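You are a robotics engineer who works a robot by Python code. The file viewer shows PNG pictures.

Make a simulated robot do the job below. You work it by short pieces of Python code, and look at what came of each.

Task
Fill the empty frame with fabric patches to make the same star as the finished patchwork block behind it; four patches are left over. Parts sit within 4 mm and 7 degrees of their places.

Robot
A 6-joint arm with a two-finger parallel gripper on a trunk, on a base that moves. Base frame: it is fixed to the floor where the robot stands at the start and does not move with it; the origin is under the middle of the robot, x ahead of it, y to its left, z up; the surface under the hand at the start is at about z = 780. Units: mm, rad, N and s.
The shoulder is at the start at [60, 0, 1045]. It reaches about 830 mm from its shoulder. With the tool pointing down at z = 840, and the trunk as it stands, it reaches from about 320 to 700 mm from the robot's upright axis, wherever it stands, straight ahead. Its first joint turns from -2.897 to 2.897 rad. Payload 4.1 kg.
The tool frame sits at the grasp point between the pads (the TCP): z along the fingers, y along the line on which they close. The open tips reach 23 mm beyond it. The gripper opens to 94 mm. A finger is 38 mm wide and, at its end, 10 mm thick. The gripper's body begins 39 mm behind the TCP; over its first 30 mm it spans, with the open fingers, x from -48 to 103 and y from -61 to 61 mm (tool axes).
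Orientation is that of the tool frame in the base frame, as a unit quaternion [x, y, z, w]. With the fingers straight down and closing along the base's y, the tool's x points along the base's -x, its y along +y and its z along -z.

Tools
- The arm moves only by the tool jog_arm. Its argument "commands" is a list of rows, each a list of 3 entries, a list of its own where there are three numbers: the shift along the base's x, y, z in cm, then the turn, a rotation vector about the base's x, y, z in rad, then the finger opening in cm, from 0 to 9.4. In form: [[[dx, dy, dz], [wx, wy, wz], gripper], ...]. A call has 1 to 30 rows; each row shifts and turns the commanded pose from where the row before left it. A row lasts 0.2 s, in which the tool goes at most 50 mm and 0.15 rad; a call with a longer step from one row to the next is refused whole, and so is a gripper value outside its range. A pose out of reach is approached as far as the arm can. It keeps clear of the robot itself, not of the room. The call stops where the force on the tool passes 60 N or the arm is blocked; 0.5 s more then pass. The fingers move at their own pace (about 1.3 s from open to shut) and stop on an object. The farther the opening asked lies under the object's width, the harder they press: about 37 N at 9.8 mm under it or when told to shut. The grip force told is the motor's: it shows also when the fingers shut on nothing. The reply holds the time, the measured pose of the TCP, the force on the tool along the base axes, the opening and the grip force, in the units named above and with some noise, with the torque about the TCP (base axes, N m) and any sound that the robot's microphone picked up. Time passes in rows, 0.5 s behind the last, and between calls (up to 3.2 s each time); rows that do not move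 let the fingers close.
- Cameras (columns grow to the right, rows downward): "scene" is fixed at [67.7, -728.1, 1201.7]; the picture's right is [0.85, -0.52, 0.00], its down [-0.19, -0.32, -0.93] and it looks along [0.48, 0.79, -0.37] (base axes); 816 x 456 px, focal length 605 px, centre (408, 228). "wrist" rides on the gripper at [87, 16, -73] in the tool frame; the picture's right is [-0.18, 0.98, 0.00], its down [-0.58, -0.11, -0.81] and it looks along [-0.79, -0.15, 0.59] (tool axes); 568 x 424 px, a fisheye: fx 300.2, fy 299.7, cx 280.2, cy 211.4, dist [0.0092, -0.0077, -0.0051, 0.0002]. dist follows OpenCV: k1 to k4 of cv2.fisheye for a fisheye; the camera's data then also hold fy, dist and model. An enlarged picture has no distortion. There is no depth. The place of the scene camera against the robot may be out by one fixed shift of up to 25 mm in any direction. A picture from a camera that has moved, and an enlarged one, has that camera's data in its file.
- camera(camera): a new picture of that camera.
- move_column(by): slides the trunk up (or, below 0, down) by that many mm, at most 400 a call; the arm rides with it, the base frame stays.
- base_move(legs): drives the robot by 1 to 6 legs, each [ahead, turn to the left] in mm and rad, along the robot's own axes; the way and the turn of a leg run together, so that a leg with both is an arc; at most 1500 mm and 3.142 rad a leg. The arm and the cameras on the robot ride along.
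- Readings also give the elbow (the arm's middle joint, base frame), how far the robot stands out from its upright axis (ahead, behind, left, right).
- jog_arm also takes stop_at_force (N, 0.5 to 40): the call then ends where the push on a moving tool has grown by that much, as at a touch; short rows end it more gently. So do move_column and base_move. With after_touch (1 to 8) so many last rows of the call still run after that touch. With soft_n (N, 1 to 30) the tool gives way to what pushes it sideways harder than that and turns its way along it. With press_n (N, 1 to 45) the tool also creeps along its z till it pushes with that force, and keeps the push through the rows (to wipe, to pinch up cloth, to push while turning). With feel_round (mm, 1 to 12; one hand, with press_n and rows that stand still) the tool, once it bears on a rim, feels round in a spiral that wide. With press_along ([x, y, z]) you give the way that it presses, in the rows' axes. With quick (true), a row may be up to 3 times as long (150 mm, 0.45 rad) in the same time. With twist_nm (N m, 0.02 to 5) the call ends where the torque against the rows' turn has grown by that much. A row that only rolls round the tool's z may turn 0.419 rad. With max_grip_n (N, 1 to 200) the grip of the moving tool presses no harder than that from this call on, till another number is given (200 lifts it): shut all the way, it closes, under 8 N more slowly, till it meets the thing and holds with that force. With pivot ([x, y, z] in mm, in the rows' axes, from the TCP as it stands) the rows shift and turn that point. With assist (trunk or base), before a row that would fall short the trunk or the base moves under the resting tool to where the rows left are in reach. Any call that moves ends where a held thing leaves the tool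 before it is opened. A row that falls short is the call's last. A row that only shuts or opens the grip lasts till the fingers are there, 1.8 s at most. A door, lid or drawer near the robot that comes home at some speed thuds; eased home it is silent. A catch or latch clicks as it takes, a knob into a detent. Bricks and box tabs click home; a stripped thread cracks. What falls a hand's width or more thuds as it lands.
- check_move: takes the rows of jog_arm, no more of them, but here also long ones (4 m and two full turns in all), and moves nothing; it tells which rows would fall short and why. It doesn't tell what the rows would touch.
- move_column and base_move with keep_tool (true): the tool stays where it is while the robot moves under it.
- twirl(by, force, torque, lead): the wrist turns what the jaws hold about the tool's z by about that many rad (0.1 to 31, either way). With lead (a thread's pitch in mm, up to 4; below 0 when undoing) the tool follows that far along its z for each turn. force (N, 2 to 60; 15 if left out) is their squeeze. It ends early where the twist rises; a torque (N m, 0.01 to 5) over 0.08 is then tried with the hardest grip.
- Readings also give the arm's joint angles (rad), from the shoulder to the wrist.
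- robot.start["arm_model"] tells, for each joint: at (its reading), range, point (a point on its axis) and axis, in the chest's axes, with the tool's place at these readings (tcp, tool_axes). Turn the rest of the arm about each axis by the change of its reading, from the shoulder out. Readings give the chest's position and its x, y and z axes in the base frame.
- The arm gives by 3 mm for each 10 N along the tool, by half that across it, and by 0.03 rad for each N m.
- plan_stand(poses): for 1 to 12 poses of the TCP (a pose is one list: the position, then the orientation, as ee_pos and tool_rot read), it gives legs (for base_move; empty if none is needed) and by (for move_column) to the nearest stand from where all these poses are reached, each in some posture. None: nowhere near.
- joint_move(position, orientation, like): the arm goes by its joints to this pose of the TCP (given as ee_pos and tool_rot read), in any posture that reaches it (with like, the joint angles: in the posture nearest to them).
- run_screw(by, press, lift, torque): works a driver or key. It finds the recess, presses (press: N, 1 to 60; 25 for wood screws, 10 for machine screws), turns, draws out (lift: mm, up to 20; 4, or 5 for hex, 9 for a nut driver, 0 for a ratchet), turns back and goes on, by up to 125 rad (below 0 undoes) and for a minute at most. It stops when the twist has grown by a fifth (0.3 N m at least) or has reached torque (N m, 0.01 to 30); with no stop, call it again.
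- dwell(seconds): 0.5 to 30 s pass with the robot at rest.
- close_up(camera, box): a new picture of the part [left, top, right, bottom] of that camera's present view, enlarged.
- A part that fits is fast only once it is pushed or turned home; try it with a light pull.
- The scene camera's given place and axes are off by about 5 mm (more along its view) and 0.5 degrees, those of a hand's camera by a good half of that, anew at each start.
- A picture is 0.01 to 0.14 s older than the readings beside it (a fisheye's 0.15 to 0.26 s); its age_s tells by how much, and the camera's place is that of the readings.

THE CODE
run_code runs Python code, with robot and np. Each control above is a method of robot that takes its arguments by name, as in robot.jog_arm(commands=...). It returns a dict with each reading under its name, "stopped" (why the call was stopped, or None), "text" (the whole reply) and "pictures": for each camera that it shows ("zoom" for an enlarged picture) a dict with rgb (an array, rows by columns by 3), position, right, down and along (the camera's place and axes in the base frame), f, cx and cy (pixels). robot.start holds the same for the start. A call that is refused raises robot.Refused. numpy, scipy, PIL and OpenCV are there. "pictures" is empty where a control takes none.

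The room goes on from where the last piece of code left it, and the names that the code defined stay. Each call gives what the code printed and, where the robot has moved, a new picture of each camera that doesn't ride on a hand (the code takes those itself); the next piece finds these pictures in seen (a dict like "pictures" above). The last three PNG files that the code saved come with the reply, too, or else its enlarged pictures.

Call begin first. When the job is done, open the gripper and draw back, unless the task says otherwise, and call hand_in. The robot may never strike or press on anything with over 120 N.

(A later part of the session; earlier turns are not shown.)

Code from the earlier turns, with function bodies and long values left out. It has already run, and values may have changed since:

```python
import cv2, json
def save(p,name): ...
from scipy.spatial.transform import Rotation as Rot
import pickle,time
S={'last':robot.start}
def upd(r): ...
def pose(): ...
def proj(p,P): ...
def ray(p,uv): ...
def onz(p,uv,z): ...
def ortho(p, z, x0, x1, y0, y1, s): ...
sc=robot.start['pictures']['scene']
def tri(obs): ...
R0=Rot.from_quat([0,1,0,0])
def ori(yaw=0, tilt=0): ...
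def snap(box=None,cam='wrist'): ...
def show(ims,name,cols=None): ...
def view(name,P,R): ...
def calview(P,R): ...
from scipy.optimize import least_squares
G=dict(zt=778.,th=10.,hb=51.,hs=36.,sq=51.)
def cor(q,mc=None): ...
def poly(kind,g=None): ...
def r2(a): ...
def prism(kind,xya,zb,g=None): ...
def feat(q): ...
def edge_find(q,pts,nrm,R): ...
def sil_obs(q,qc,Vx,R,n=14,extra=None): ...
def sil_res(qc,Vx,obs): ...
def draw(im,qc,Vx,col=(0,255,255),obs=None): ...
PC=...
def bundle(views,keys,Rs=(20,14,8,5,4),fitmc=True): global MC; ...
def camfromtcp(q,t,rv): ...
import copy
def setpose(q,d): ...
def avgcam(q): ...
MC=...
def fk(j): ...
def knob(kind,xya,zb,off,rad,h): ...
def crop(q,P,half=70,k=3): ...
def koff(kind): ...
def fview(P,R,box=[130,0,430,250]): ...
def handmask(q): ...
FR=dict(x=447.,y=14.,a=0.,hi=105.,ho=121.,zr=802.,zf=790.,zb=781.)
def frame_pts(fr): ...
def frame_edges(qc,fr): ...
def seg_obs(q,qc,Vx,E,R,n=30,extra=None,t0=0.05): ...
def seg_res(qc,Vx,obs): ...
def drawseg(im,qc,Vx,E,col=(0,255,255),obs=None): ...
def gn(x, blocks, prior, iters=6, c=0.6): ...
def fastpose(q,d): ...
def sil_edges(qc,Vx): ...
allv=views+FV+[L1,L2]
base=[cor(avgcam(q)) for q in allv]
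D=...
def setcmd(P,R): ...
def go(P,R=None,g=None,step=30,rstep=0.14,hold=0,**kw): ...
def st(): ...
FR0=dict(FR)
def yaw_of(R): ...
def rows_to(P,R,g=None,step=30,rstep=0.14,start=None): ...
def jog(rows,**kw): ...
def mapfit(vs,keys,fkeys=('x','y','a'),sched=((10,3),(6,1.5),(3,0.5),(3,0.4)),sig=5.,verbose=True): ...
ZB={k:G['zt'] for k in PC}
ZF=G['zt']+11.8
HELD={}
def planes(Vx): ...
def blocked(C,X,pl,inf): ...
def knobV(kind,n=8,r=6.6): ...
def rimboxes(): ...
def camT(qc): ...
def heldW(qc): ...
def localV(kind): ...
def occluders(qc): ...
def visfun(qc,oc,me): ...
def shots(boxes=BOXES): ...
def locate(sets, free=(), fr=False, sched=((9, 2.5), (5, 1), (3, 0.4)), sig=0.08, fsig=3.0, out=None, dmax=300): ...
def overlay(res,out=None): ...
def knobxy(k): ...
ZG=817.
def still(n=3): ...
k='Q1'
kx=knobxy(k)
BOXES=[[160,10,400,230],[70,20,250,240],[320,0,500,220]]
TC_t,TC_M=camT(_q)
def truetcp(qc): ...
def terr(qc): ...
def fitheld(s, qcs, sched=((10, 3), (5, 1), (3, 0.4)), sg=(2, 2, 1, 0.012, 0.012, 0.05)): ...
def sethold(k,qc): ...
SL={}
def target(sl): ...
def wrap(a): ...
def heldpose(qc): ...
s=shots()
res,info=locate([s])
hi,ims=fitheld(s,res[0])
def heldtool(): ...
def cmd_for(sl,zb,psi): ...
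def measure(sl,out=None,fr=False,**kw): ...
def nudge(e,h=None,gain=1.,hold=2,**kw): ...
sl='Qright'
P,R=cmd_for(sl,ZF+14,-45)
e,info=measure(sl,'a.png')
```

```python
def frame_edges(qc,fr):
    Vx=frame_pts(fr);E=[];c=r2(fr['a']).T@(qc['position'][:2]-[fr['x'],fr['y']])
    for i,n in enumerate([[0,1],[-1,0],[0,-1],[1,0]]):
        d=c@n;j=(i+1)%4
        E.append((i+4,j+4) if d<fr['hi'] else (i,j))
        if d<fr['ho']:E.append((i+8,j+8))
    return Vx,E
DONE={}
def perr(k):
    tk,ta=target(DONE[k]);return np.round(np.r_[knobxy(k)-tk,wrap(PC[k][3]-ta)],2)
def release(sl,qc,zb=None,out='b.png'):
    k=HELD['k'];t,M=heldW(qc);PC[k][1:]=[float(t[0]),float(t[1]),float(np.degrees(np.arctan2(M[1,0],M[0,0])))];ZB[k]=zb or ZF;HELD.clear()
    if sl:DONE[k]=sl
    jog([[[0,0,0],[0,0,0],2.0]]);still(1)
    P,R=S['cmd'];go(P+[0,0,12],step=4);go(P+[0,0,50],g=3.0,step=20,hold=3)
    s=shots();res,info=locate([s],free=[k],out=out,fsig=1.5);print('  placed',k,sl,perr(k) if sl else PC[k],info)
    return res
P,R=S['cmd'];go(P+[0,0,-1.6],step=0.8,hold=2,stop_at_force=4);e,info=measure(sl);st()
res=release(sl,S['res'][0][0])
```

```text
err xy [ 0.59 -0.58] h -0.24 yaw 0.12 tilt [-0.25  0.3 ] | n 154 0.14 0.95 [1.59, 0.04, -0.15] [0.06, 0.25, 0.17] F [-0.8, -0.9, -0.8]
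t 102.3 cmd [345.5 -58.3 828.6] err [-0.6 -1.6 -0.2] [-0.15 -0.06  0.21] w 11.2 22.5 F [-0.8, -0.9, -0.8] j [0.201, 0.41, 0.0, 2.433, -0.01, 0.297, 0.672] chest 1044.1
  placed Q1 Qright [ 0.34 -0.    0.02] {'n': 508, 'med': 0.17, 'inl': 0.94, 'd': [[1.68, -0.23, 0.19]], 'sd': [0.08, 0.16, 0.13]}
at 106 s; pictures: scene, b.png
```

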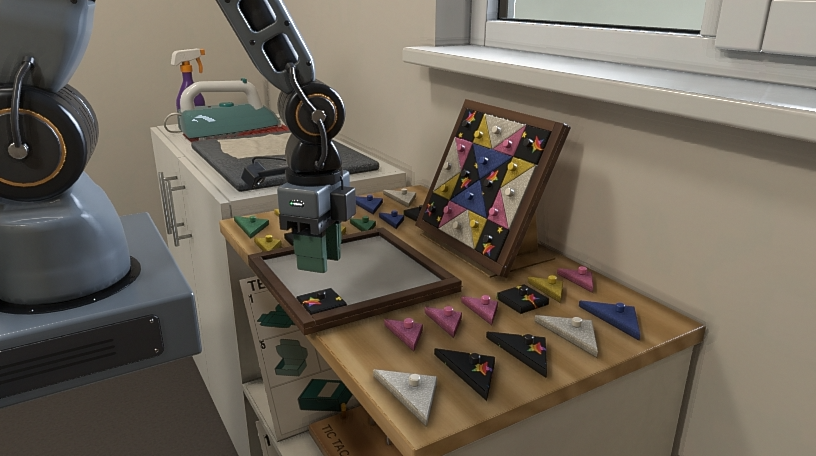

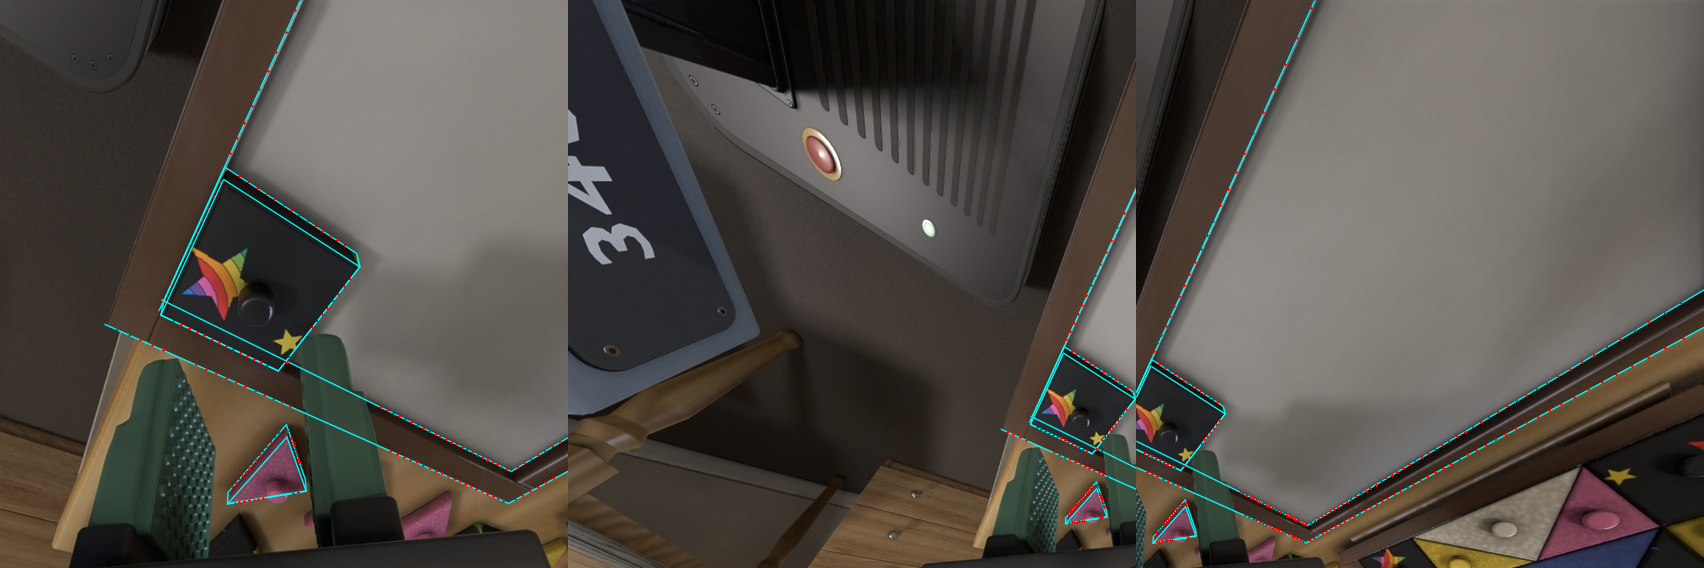

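```python
ZT=872.
def travel(xy,R,g=None,z=ZT):
    P,R1=S['cmd']
    if P[2]<z-1:go([P[0],P[1],z],step=25)
    P=S['cmd'][0]
    if P[0]>540:go([530,P[1],z],step=25)
    if xy[0]>540:go([530,xy[1],z],R,g=g);go([*xy,z],step=20)
    else:go([*xy,z],R,g=g)
def pick(k,psi,off=(0,0),out='a.png',gopen=2.4):
    dz=ZB[k]-G['zt'];o=r2(psi)@np.array(off,float)
    travel(knobxy(k)+o,ori(psi),g=3.0);go([*(knobxy(k)+o),842+dz],step=15,hold=2)
    s=shots();res,info=locate([s],free=[k]);e=terr(res[0][0])[0];print('pick',k,np.round(PC[k][1:],1),info,e)
    assert info['inl']>0.6 and np.abs(e).max()<4
    kx=knobxy(k)+o-0.7*e[:2]
    go([*kx,ZG+dz+5],g=gopen,step=10);r=go([*kx,ZG+dz],step=2.5,hold=1,stop_at_force=5)
    assert not r['stopped']
    s=shots(BOXES[:1]);res,info=locate([s],free=[k],fsig=0.5);zt=truetcp(res[0][0])[0][2]-dz
    if zt>ZG+0.8:go(S['cmd'][0]-[0,0,zt-ZG],hold=1,stop_at_force=5)
    jog([[[0,0,0],[0,0,0],0.4]]);r=still(2);assert 9.5<r['width']<13,r['width']
    s=shots();res,info=locate([s],free=[k],fsig=1.5);sethold(k,res[0][0]);print('  grip',r['width'],r['grasp_force'],'z',round(zt,1),info)
    P=S['cmd'][0];go(P+[0,0,8],step=4);go(P+[0,0,35],step=14,hold=2)
    s=shots();res,info=locate([s]);hi,ims=fitheld(s,res[0]);print('  held',hi,np.round(heldtool()[0],2));show(ims,out)
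    assert hi['inl']>0.7
def place(sl,psi,out='b.png',rel=True):
    P,R=cmd_for(sl,ZF+15,psi);assert abs(wrap(yaw_of(R)-psi))<25,yaw_of(R)
    travel(P[:2],R);go(P+[0,0,12],step=12);go(P,step=6,hold=2)
    return insert(sl,out,rel)
def insert(sl,out='b.png',rel=True):
    e,info=measure(sl,out)
    assert info['inl']>0.6 and np.abs(e[:2]).max()<4 and max(map(abs,info['d'][0]))<3
    for i in range(5):
        if np.hypot(*e[:2])<0.55 and abs(e[3])<0.45:break
        nudge(e,14,gain=0.8 if i==0 else 0.6);e,info=measure(sl)
    r=nudge(e,7,gain=0.5,stop_at_force=4);e,info=measure(sl)
    if r['stopped']:overlay(S['res'],out);raise RuntimeError('early touch')
    r=nudge(e,1.5,gain=0.6,stop_at_force=4);e,info=measure(sl)
    if r['stopped'] and e[2]>1.5:overlay(S['res'],out);raise RuntimeError('early touch')
    for i in range(4):
        if np.hypot(*e[:2])<0.4 and abs(e[3])<0.35:break
        nudge(e,0.8,gain=0.55,stop_at_force=4);e,info=measure(sl)
    if e[2]>0.9:nudge(e,0.2,gain=0.3,stop_at_force=4);e,info=measure(sl)
    overlay(S['res'],out)
    assert e[2]<1.6
    if rel:return release(sl,S['res'][0][0],out='c.png')
t=time.time();pick('Q3',-90);place('Qnear',90);print(time.time()-t)
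```

```text
pick Q3 [419.4 193.   -0.1] {'n': 469, 'med': 0.13, 'inl': 0.95, 'd': [[0.94, 0.21, 0.21]], 'sd': [0.19, 0.13, 0.13]} [-0.28 -0.81  0.88]
  grip 10.5 25.4 z 816.6 {'n': 307, 'med': 0.14, 'inl': 0.89, 'd': [[1.79, -0.66, 0.37]], 'sd': [0.23, 0.18, 0.13]}
  held {'dx': [0.09, -0.21, -0.21], 'da': [-0.07, -0.39, 0.34], 'sd': [0.04, 0.08, 0.11, 0.24, 0.22, 0.1], 'n': 189, 'med': 0.13, 'inl': 0.98} [-0.57 -0.03 35.14]
  err xy [ 2.24 -1.77] h 15.13 yaw 0.1 tilt [0.21 0.09] | n 320 0.22 0.76 [1.02, 0.39, 0.82] [0.11, 0.17, 0.14] F [0.0, 1.1, -0.5]
  err xy [-0.2  -0.36] h 13.7 yaw 0.04 tilt [0.23 0.12] | n 326 0.23 0.72 [0.96, 0.09, 0.13] [0.12, 0.18, 0.15] F [-0.6, 0.3, -0.1]
  err xy [-0.74  0.05] h 6.84 yaw 0.09 tilt [0.24 0.05] | n 311 0.28 0.71 [0.27, 0.73, 0.96] [0.11, 0.18, 0.15] F [1.4, -0.1, 0.1]
  err xy [-0.21  0.07] h 1.82 yaw 0.08 tilt [0.18 0.11] | n 296 0.21 0.77 [0.3, -0.63, 0.32] [0.09, 0.16, 0.13] F [0.2, -0.2, 0.1]
  err xy [-0.21  0.09] h 0.33 yaw 0.08 tilt [0.23 0.08] | n 297 0.24 0.77 [0.38, -0.61, 0.95] [0.09, 0.17, 0.13] F [-0.3, 0.3, 1.4]
  placed Q3 Qnear [-0.38  0.21 -0.11] {'n': 473, 'med': 0.23, 'inl': 0.86, 'd': [[1.08, 0.6, 0.11]], 'sd': [0.12, 0.19, 0.13]}
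69.46023750305176
at 128 s; pictures: scene, a.png, b.png, c.png
```

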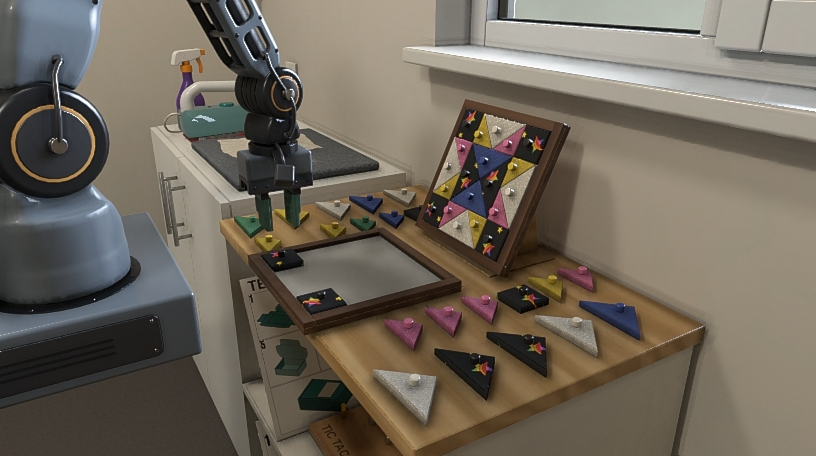

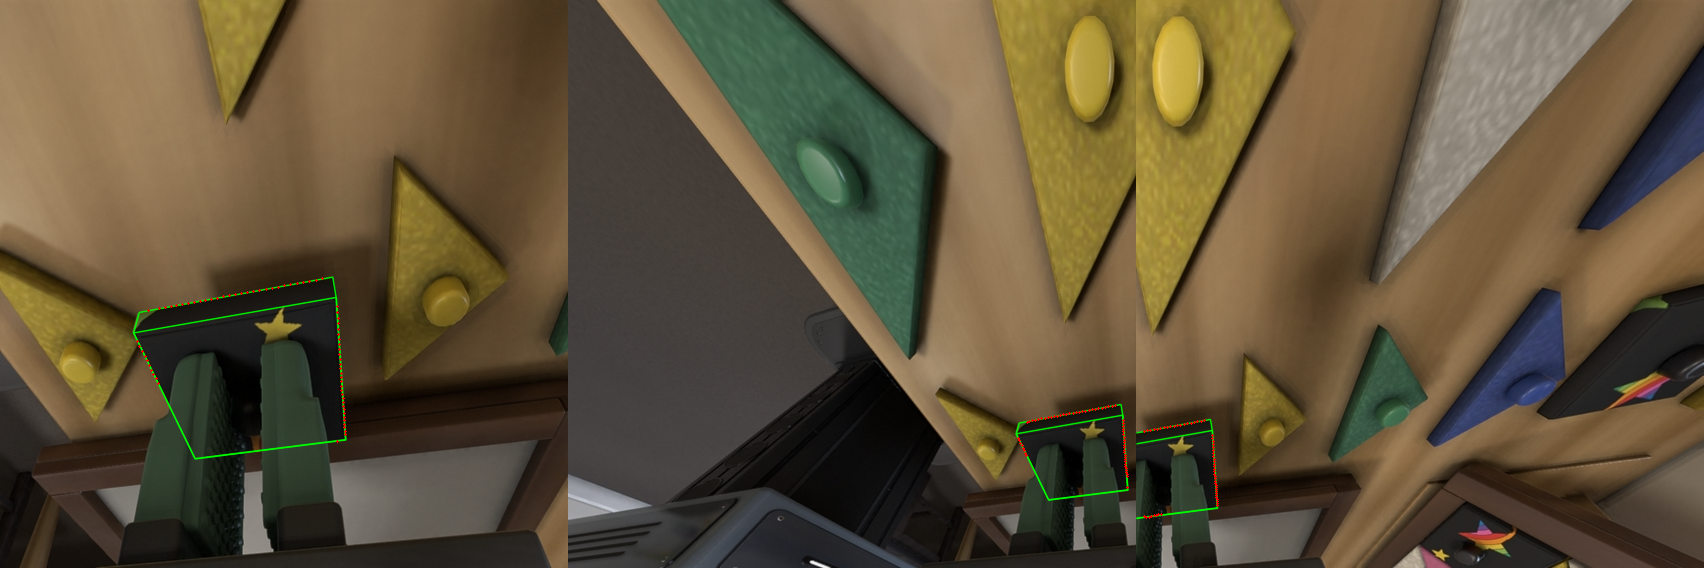

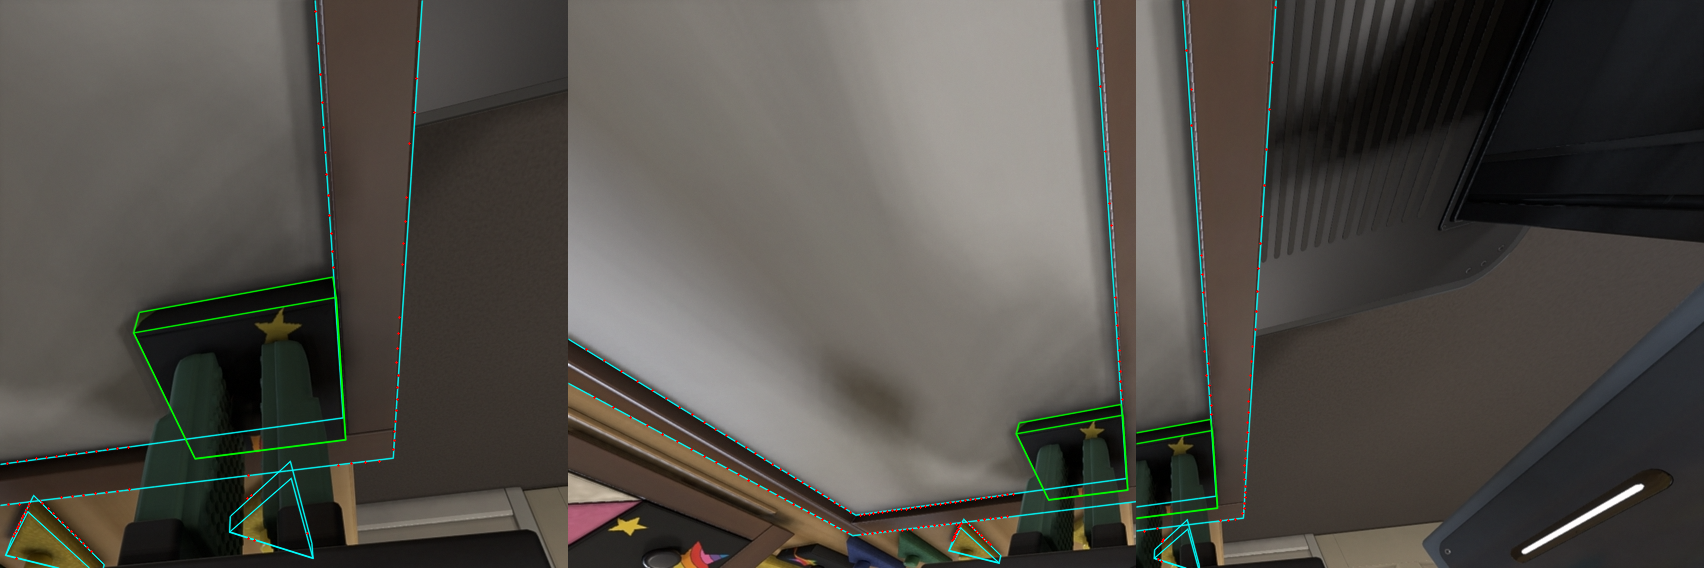

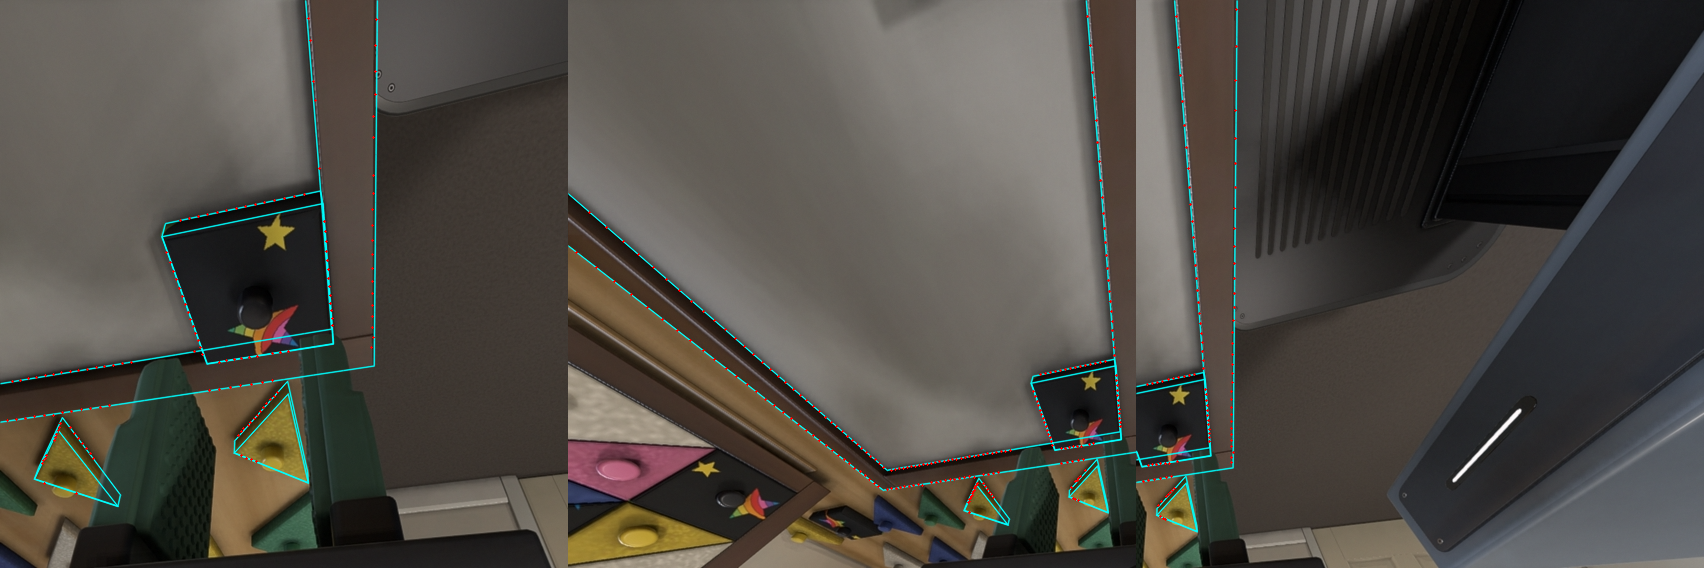

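```python
pts={'W1':(414,378),'P1':(410,322),'Y2':(268,236),'W4':(404,190),'P4':(582,268),'B1':(620,306),'W2':(576,319),'Y1':(552,277),'W3':(337,203),'P3':(485,298)}
X=np.array([[*knobxy(k),802.3] for k in pts]);U=np.array(list(pts.values()),float)
s_=least_squares(lambda d:np.r_[(proj(fastpose(sc,d),X)-U).ravel(),d[:3]/20,d[3:]/0.01],np.zeros(6));SD=s_.x;print(SD,np.round(s_.fun,1))
def scz(q):return {**q,**fastpose(q,SD)}
pick('W1',0);place('Wnear',0)
```

```text
[  8.90226994  -0.23065377 -10.27501476  -0.00135839  -0.00146899   0.00651507] [ 0.6 -0.1 -1.4 -0.6  0.7  1.1 -0.3 -0.2  0.   0.4 -0.4 -1.   0.9  0.8 -0.3  0.7 -0.3 -0.9  0.3 -0.1  0.4 -0.  -0.5 -0.1 -0.1  0.7]
pick W1 [ 359.4 -267.3    3.3] {'n': 299, 'med': 0.13, 'inl': 0.92, 'd': [[1.05, 1.23, -0.56]], 'sd': [0.21, 0.27, 0.14]} [ 0.55 -0.37 -1.25]
  grip 10.9 22.9 z 817.7 {'n': 191, 'med': 0.11, 'inl': 0.95, 'd': [[0.03, 0.67, 0.08]], 'sd': [0.24, 0.29, 0.13]}
  held {'dx': [-0.27, 0.1, 0.28], 'da': [-0.01, -0.24, 0.05], 'sd': [0.14, 0.1, 0.19, 0.64, 0.31, 0.39], 'n': 137, 'med': 0.08, 'inl': 0.98} [ 0.38 -0.2  34.81]
  err xy [ 1.83 -1.46] h 14.67 yaw -0.12 tilt [-0.37  0.21] | n 366 0.3 0.8 [0.99, 0.81, 0.98] [0.07, 0.16, 0.1] F [-0.7, -1.0, 0.5]
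  err xy [1.24 0.09] h 14.66 yaw -0.1 tilt [-0.36  0.26] | n 370 0.31 0.8 [1.13, 0.85, 1.04] [0.07, 0.16, 0.1] F [0.9, 0.4, 0.0]
  err xy [-0.8  -0.18] h 13.5 yaw -0.01 tilt [-0.38  0.34] | n 360 0.29 0.84 [-0.02, 0.94, -0.27] [0.07, 0.16, 0.1] F [-0.1, -1.3, 0.2]
  err xy [-0.84 -0.13] h 13.57 yaw 0.0 tilt [-0.37  0.35] | n 361 0.29 0.86 [-0.12, 0.99, -0.21] [0.07, 0.16, 0.1] F [0.8, -1.3, 0.3]
  err xy [1.27 0.19] h 14.48 yaw -0.13 tilt [-0.36  0.27] | n 371 0.29 0.8 [1.28, 0.66, 0.41] [0.07, 0.16, 0.1] F [0.3, -0.2, -0.4]
  err xy [0.28 0.77] h 14.3 yaw -0.12 tilt [-0.36  0.28] | n 364 0.29 0.81 [1.23, 0.36, 0.67] [0.07, 0.16, 0.1] F [0.1, 1.0, 0.5]
  err xy [-0.87 -1.07] h 7.18 yaw -0.05 tilt [-0.34  0.32] | n 288 0.27 0.9 [-0.01, 0.34, 1.17] [0.1, 0.15, 0.1] F [0.1, -0.2, -0.2]
  err xy [0.05 0.18] h 1.87 yaw 0.5 tilt [-0.42  0.31] | n 312 0.25 0.87 [0.76, 0.29, 1.03] [0.09, 0.14, 0.1] F [0.8, -0.2, 0.3]
  err xy [-0.13  0.11] h 0.8 yaw -0.03 tilt [-0.35  0.31] | n 311 0.27 0.87 [1.02, 0.29, 0.51] [0.1, 0.14, 0.1] F [0.0, -1.2, 2.7]
  placed W1 Wnear [ 0.77 -0.01  0.23] {'n': 550, 'med': 0.19, 'inl': 0.82, 'd': [[0.57, 0.86, 0.5]], 'sd': [0.08, 0.15, 0.09]}
at 152 s; pictures: scene, a.png, b.png, c.png
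```

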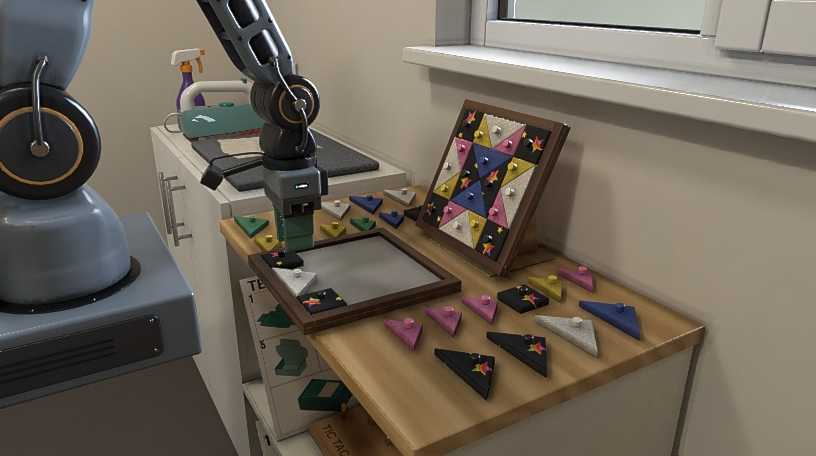

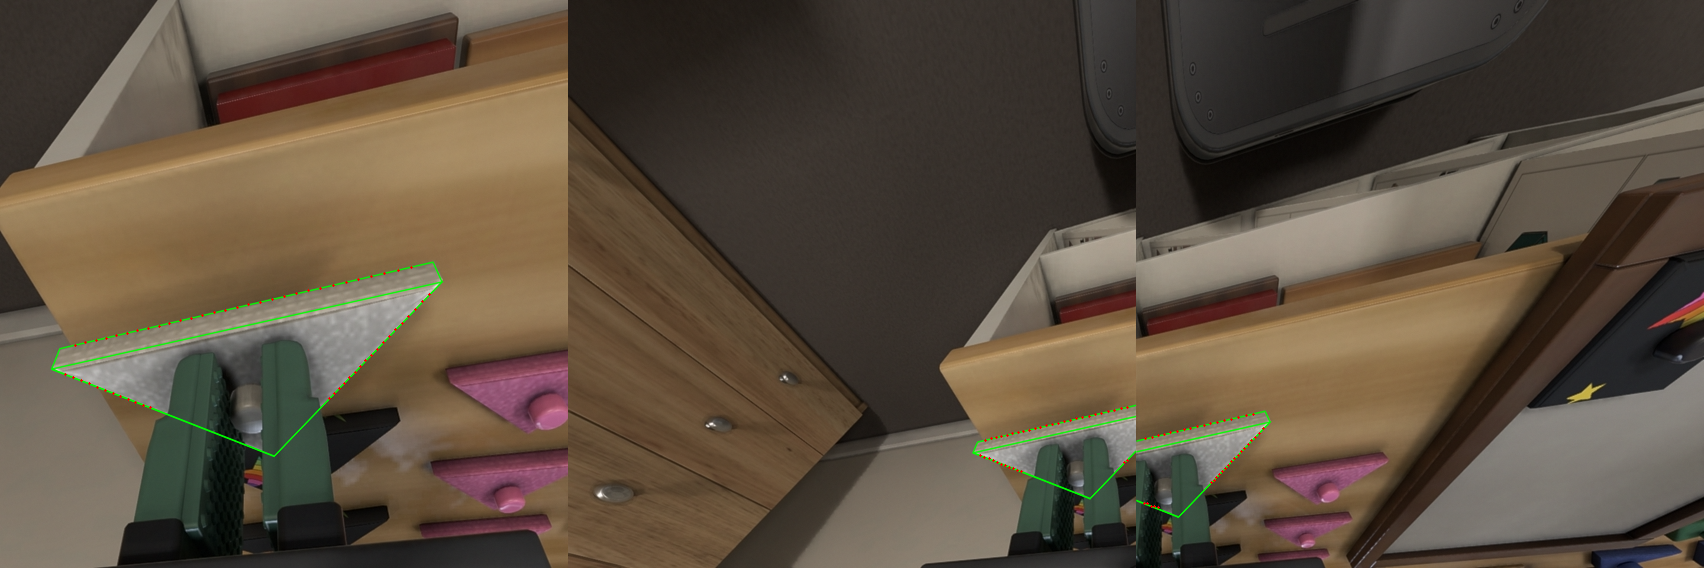

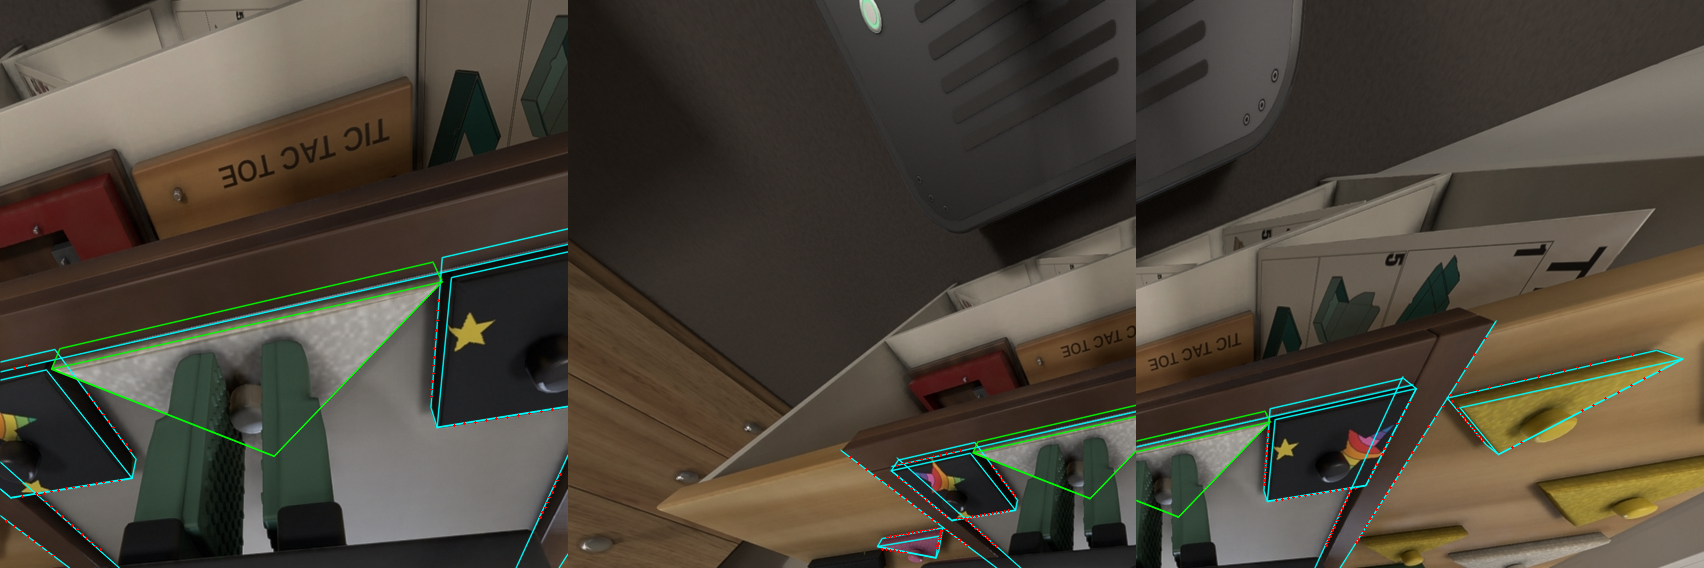

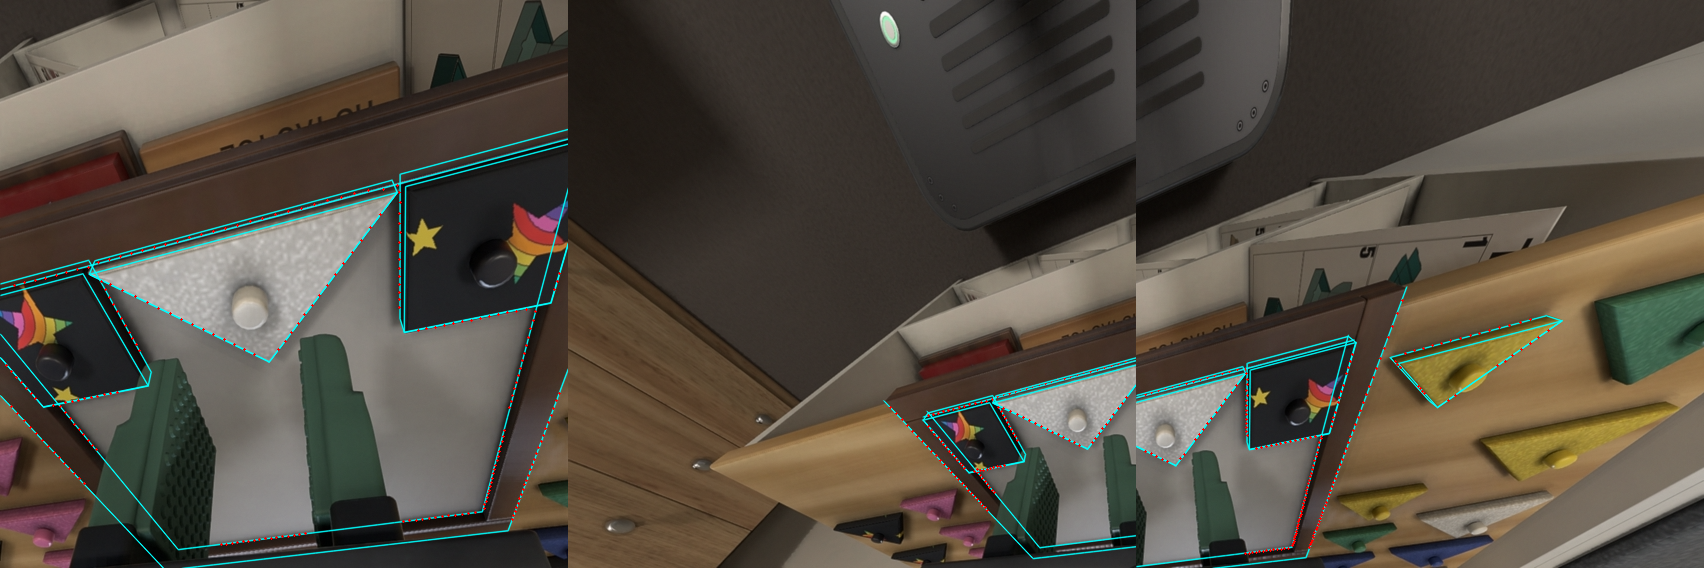

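```python
def survey(sets,glob=('x','y','a'),sched=((6,1.5),(3,0.5),(3,0.35)),out=None,zfit=False,psig=2.):
    global ZF
    base=[[cor(avgcam(q)) for q in s] for s in sets];keys=[k for k in PC if k not in('gb','gs') and k!=HELD.get('k')]
    n1=len(glob)+1;n2=n1+3*len(keys);x00=np.r_[[FR[k] for k in glob],ZF,np.ravel([PC[k][1:] for k in keys]),np.zeros(6*len(sets))];x=x00.copy()
    sg=np.r_[np.full(n1-1,2.),1 if zfit else 1e-3,np.ravel([[psig]*3 if ZB[k]>790 else [0.4]*3 for k in keys]),np.tile([.6,.6,.6,.0012,.0012,.0012],len(sets))]
    for R,c in sched:
        blocks=[];OB=[]
        for si,s in enumerate(sets):
            vidx=list(range(n2+6*si,n2+6*si+6));oc=occluders(fastpose(base[si][0],x[vidx]))
            for qi,q in enumerate(s):
                b=base[si][qi];qc=fastpose(b,x[vidx]);H,W=q['rgb'].shape[:2]
                Vx,E=frame_edges(qc,FR);o=seg_obs(q,qc,Vx,E,R,n=50,extra=visfun(qc,oc,'F'),t0=0.02)
                if o:blocks.append((vidx+list(range(n1-1)),lambda y,b=b,o=o:seg_res(fastpose(b,y[:6]),frame_pts({**FR,**dict(zip(glob,y[6:]))}),o)));OB.append((si,qi,'F',o))
                for i,k in enumerate(keys):
                    idx=list(range(n1+3*i,n1+3*i+3));Vx=prism(PC[k][0],x[idx],ZB[k])
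                    if ((Vx-qc['position'])@qc['along']).min()<10 or np.linalg.norm(Vx[0]-qc['position'])>330:continue
                    uv=proj(qc,Vx)
                    if uv[:,0].max()<0 or uv[:,1].max()<0 or uv[:,0].min()>W or uv[:,1].min()>H:continue
                    o=seg_obs(q,qc,Vx,sil_edges(qc,Vx),R,n=14,t0=0.1,extra=visfun(qc,oc,k))
                    if o:blocks.append((vidx+idx+[n1-1],lambda y,b=b,o=o,kk=PC[k][0],zb=ZB[k]:seg_res(fastpose(b,y[:6]),prism(kk,y[6:9],y[9] if zb>790 else zb),o)));OB.append((si,qi,k,o))
        x,Cv=gn(x,blocks,(x00,sg),3,c)
        FR.update(zip(glob,map(float,x[:n1-1])));ZF=float(x[n1-1])
        for i,k in enumerate(keys):
            PC[k][1:]=list(map(float,x[n1+3*i:n1+3*i+3]))
            if ZB[k]>790:ZB[k]=ZF
    res=[[{**q,**fastpose(base[si][qi],x[n2+6*si:n2+6*si+6])} for qi,q in enumerate(s)] for si,s in enumerate(sets)]
    ra=np.abs(np.concatenate([f(x[i]) for i,f in blocks]));S['OB']=OB
    print({k:round(v,2) for k,v in FR.items()},'ZF',round(ZF,2),'med',np.median(ra).round(2),'inl',(ra<.7).mean().round(2));print(np.round(x[n2:].reshape(-1,6)[:,:3],1).tolist())
    print({k+':'+DONE[k]:perr(k).tolist() for k in DONE})
    if out:overlay(res,out)
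    return res
def sview(P,R,boxes=([170,0,390,220],)):
    go(P,R,g=9.4,hold=3);return shots(boxes)
P=S['cmd'][0];go([P[0],P[1],920])
SV=[sview([385,-40,915],ori(0,0.4)),sview([385,80,915],ori(0,0.4)),sview([390,70,915],ori(-70,0.25)),sview([380,-40,915],ori(-90,0.25)),sview([390,-20,915],ori(70,0.25)),sview([380,80,915],ori(90,0.25)),sview([430,10,980],ori(0,0.45),([150,0,410,240],))]
res=survey(SV,glob=('x','y','a','hi','ho','zr','zf'),zfit=True,out='a.png')
```

```text
{'x': 424.41, 'y': 19.36, 'a': -0.77, 'hi': 103.64, 'ho': 119.47, 'zr': 800.46, 'zf': 793.22, 'zb': 783.58} ZF 793.88 med 0.14 inl 0.87
[[-0.5, 0.4, 0.1], [1.0, -0.2, 0.5], [0.6, -1.2, -0.2], [0.3, 0.3, 0.0], [0.4, 0.3, 0.3], [0.4, -0.3, -0.1], [-0.4, 0.7, -0.2]]
{'Q1:Qright': [0.29, 0.18, 0.15], 'Q3:Qnear': [0.19, -0.31, -0.18], 'W1:Wnear': [0.63, -0.12, 0.19]}
at 169 s; pictures: scene, a.png
```

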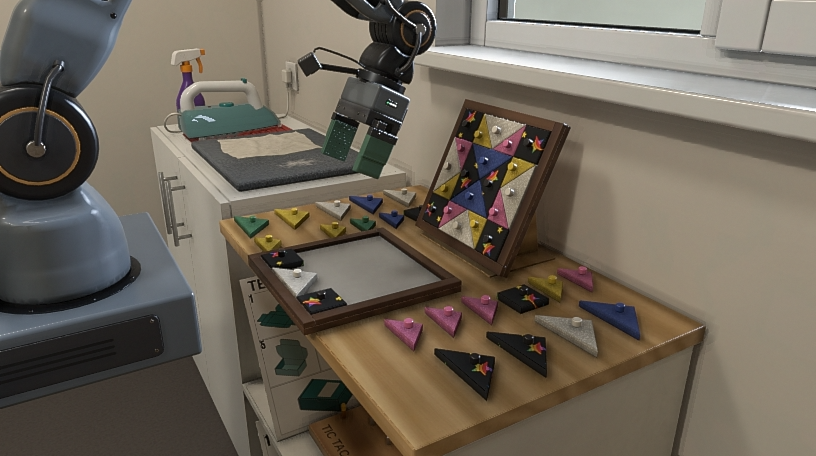

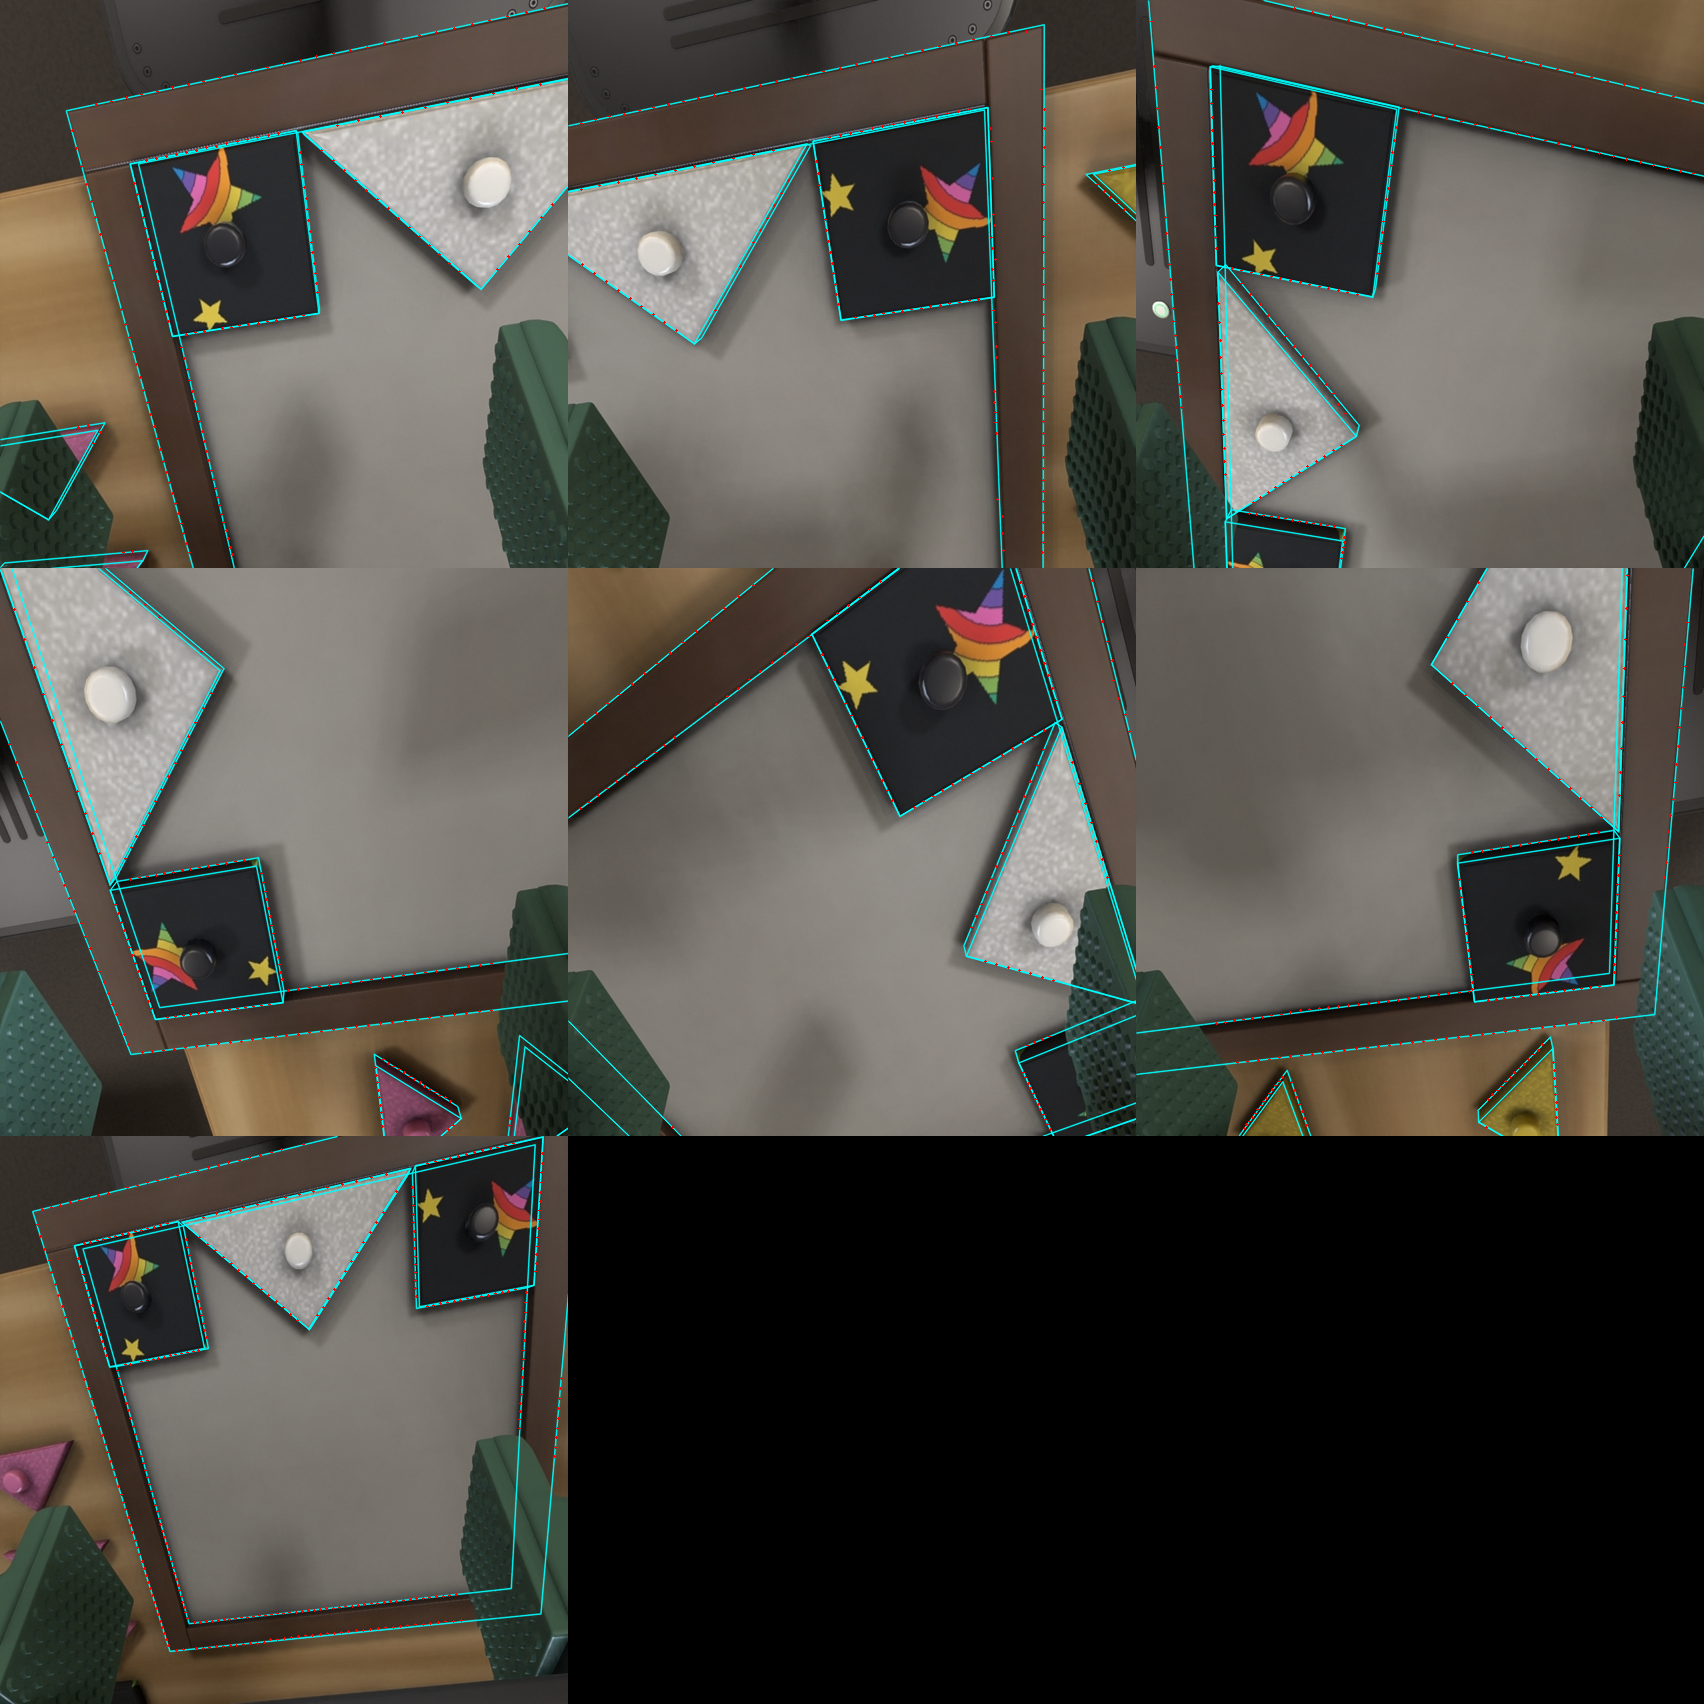

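```python
OLD=copy.deepcopy(PC);OLD['Q1'][1:]=[358.4,-162.2,3.6];OLD['Q3'][1:]=[419.5,192.7,-0.1];OLD['W1'][1:]=[358.9,-267.2,3.3]
# observations: (raw picture, view id, current camera)
items=[];vid=0;raw=[]
FRold={**FR0}
for vi,q in enumerate(allv):
    qc=fastpose(base[vi],D[vi]);raw.append((avgcam(q),qc))
    if vi>=9:
        Vx,E=frame_edges(qc,FRold);o=seg_obs(q,qc,Vx,E,3,n=40)
        if o:items.append((vid,'Fo',o))
    for k in OLD:
        if k in('gb','gs'):continue
        Vx=prism(OLD[k][0],OLD[k][1:],G['zt'])
        if ((Vx-qc['position'])@qc['along']).min()<20:continue
        o=seg_obs(q,qc,Vx,sil_edges(qc,Vx),3,n=14,t0=0.1)
        if o:items.append((vid,k,o))
    vid+=1
for si,s in enumerate(SV):
    raw.append((avgcam(s[0]),res[si][0]))
    for a,b,k,o in S['OB']:
        if a==si:items.append((vid,'Fn' if k=='F' else (k+'n' if k in DONE else k),o))
    vid+=1
names=['zt','th','hb','hs','sq','hi','ho','zr','zf','ZF'];x=list(MC)+[G['zt'],G['th'],G['hb'],G['hs'],G['sq'],104,120,800,792.7,793.5];ix={}
for k,v in [('Fo',[FRold[c] for c in 'xya']),('Fn',[FR[c] for c in 'xya'])]+[(k,OLD[k][1:]) for k in OLD]+[(k+'n',PC[k][1:]) for k in DONE]:
    ix[k]=list(range(len(x),len(x)+3));x+=list(v)
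nv=len(x)
for a,qc in raw:
    b=cor(a);x+=list(qc['position']-b['position'])+list(Rot.from_matrix(camT(qc)[1]@camT(b)[1].T).as_rotvec())
x=np.array(x);mu=x.copy();mu[nv:]=0;mu[:6]=0;sg=np.r_[3,3,3,.006,.006,.006,np.full(nv-6,3.),np.tile([.5,.5,.5,.001,.001,.001],len(raw))]
def lite(a):
    C=Rot.from_matrix(camT(a)[1]).as_matrix();return dict(p=a['position'],C=C,f=a['f'],cx=a['cx'],cy=a['cy'])
RL=[lite(a) for a,_ in raw]
def camx(l,m,d):
    C=cv2.Rodrigues(d[3:6].copy())[0]@l['C']@cv2.Rodrigues(m[3:6].copy())[0]
    return dict(position=l['p']+l['C']@m[:3]+d[:3],right=C[:,0],down=C[:,1],along=C[:,2],f=l['f'],cx=l['cx'],cy=l['cy'])
blocks=[]
for v,k,o in items:
    idx=list(range(16))+ix[k]+list(range(nv+6*v,nv+6*v+6))
    def f(y,k=k,o=o,l=RL[v]):
        g=dict(zip(names,y[6:16]));qc=camx(l,y[:6],y[19:25])
        Vx=frame_pts({**FR,**g,**dict(zip('xya',y[16:19]))}) if k[0]=='F' else prism(PC[k.rstrip('n')][0],y[16:19],g['ZF'] if k[-1]=='n' else g['zt'],g)
        return seg_res(qc,Vx,o)
    blocks.append((idx,f))
xx,Cv=gn(x,blocks,(mu,sg),8,0.35)
print(np.round(xx[:6],4),dict(zip(names,np.round(xx[6:16],2).tolist())),np.round(np.sqrt(np.diag(Cv))[6:16],2))
ra=np.abs(np.concatenate([f(xx[i]) for i,f in blocks]));print(np.median(ra),(ra<.7).mean(),xx[ix['Fn']],xx[nv:].reshape(-1,6).std(0))
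```

```text
[ 1.9825 -0.9154 -1.9666 -0.002  -0.0001  0.0011] {'zt': 781.07, 'th': 8.84, 'hb': 51.03, 'hs': 35.94, 'sq': 51.19, 'hi': 104.38, 'ho': 120.28, 'zr': 799.46, 'zf': 792.22, 'ZF': 793.12} [0.59 0.05 0.04 0.03 0.04 0.07 0.08 0.59 0.59 0.59]
0.11314350454918198 0.9299373292624137 [424.54300282  19.47884361  -0.60332265] [0.35220065 0.30179069 0.34736464 0.00058883 0.00050165 0.00067753]
at 169 s; pictures: none, as the robot has not moved
```

```python
MC=xx[:6].copy();g=dict(zip(names,map(float,xx[6:16])));G.update({k:g[k] for k in G});FR.update({k:g[k] for k in ['hi','ho','zr','zf']});FR.update(zip('xya',map(float,xx[ix['Fn']])));ZF=g['ZF']
for k in PC:
    PC[k][1:]=list(map(float,xx[ix[k+'n' if k in DONE else k]]));ZB[k]=ZF if k in DONE else G['zt']
_q=cor(camfromtcp({'tcp':(np.zeros(3),Rot.identity())},[86.5,16.4,-73.4],[-0.678,-0.816,1.611]));TC_t,TC_M=camT(_q)
for nm,th in [('far',0),('left',90),('near',180),('right',-90)]:
    for t_,kind,u,v,a in [('W','B',104-21.54+.35,0,180),('Y','S',67.23+.25,36.77+.15,135),('P','S',67.23+.25,-36.77-.15,-135),('Q','Q',78.35,-78.35,0),('C','B',30.46+.15,0,180)]:
        SL[t_+nm]=(kind,r2(th)@[u,v],(a+th+180)%360-180)
print({k:perr(k).tolist() for k in DONE})
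go([430,-60,920],ori(0))
pick('P1',-15);place('Pnear',30)
```

```text
{'Q1': [-0.08, -0.2, 0.18], 'Q3': [-0.17, 0.04, -0.16], 'W1': [0.29, -0.15, 0.19]}
pick P1 [ 415.7 -162.3    0.8] {'n': 408, 'med': 0.14, 'inl': 0.98, 'd': [[-0.07, 0.68, -0.57]], 'sd': [0.12, 0.11, 0.14]} [ 2.66 -0.67 -0.65]
  grip 10.7 24.2 z 816.8 {'n': 291, 'med': 0.11, 'inl': 0.96, 'd': [[0.56, 0.55, -0.07]], 'sd': [0.24, 0.13, 0.19]}
  held {'dx': [-0.48, -0.0, 0.79], 'da': [-0.1, -0.05, -0.14], 'sd': [0.19, 0.12, 0.33, 0.57, 0.58, 0.34], 'n': 125, 'med': 0.07, 'inl': 0.97} [ 1.51 -0.19 34.59]
  err xy [ 2.26 -1.63] h 14.38 yaw -0.17 tilt [-0.03  0.28] | n 472 0.2 0.88 [0.37, 0.67, -0.26] [0.04, 0.13, 0.05] F [-0.3, 0.2, -1.0]
  err xy [0.65 0.81] h 13.49 yaw -0.14 tilt [-0.05  0.35] | n 460 0.2 0.87 [-0.1, 0.31, -0.25] [0.05, 0.13, 0.05] F [0.2, -0.3, 0.3]
  err xy [ 0.14 -0.21] h 14.42 yaw 0.38 tilt [-0.05  0.32] | n 464 0.22 0.88 [-0.23, 0.16, 0.33] [0.05, 0.13, 0.05] F [-0.6, -0.7, 0.1]
  err xy [0.22 0.01] h 6.82 yaw 0.35 tilt [-0.07  0.32] | n 385 0.23 0.84 [0.22, 0.62, 0.21] [0.05, 0.14, 0.06] F [0.3, -0.2, -0.6]
  err xy [0.69 0.2 ] h 1.68 yaw -0.25 tilt [-0.03  0.35] | n 388 0.41 0.72 [0.23, -0.27, -0.23] [0.06, 0.15, 0.06] F [0.0, -0.2, 0.4]
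STOPPED stopped in row 2: the force on the tool changed by as much as was asked; the commanded pos
  err xy [0.62 0.29] h 1.23 yaw -0.26 tilt [-0.02  0.38] | n 391 0.44 0.76 [0.28, -0.16, -0.2] [0.06, 0.15, 0.06] F [-0.5, 0.3, 1.1]
  err xy [0.62 0.26] h 1.25 yaw -0.25 tilt [-0.03  0.36] | n 388 0.42 0.76 [0.27, -0.24, -0.2] [0.06, 0.15, 0.06] F [-0.4, -0.2, 0.9]
  err xy [-0.65  0.08] h 1.27 yaw -0.31 tilt [-0.06  0.36] | n 364 0.4 0.82 [0.83, -0.02, 0.31] [0.06, 0.16, 0.07] F [-0.2, -0.1, 0.8]
STOPPED stopped in row 2: the force on the tool changed by as much as was asked; the commanded pos
  err xy [-0.33 -0.  ] h 1.23 yaw 0.28 tilt [-0.05  0.41] | n 362 0.36 0.83 [0.76, -0.32, -0.43] [0.05, 0.16, 0.06] F [-0.6, -0.9, 0.4]
  err xy [-0.34 -0.06] h 1.2 yaw 0.26 tilt [-0.05  0.32] | n 360 0.38 0.8 [0.83, -0.45, -0.35] [0.05, 0.16, 0.06] F [0.8, -0.4, 3.0]
  placed P1 Pnear [-0.38  0.25  0.23] {'n': 589, 'med': 0.12, 'inl': 0.93, 'd': [[0.89, 1.0, 0.07]], 'sd': [0.05, 0.14, 0.06]}
at 193 s; pictures: scene, a.png, b.png, c.png
```

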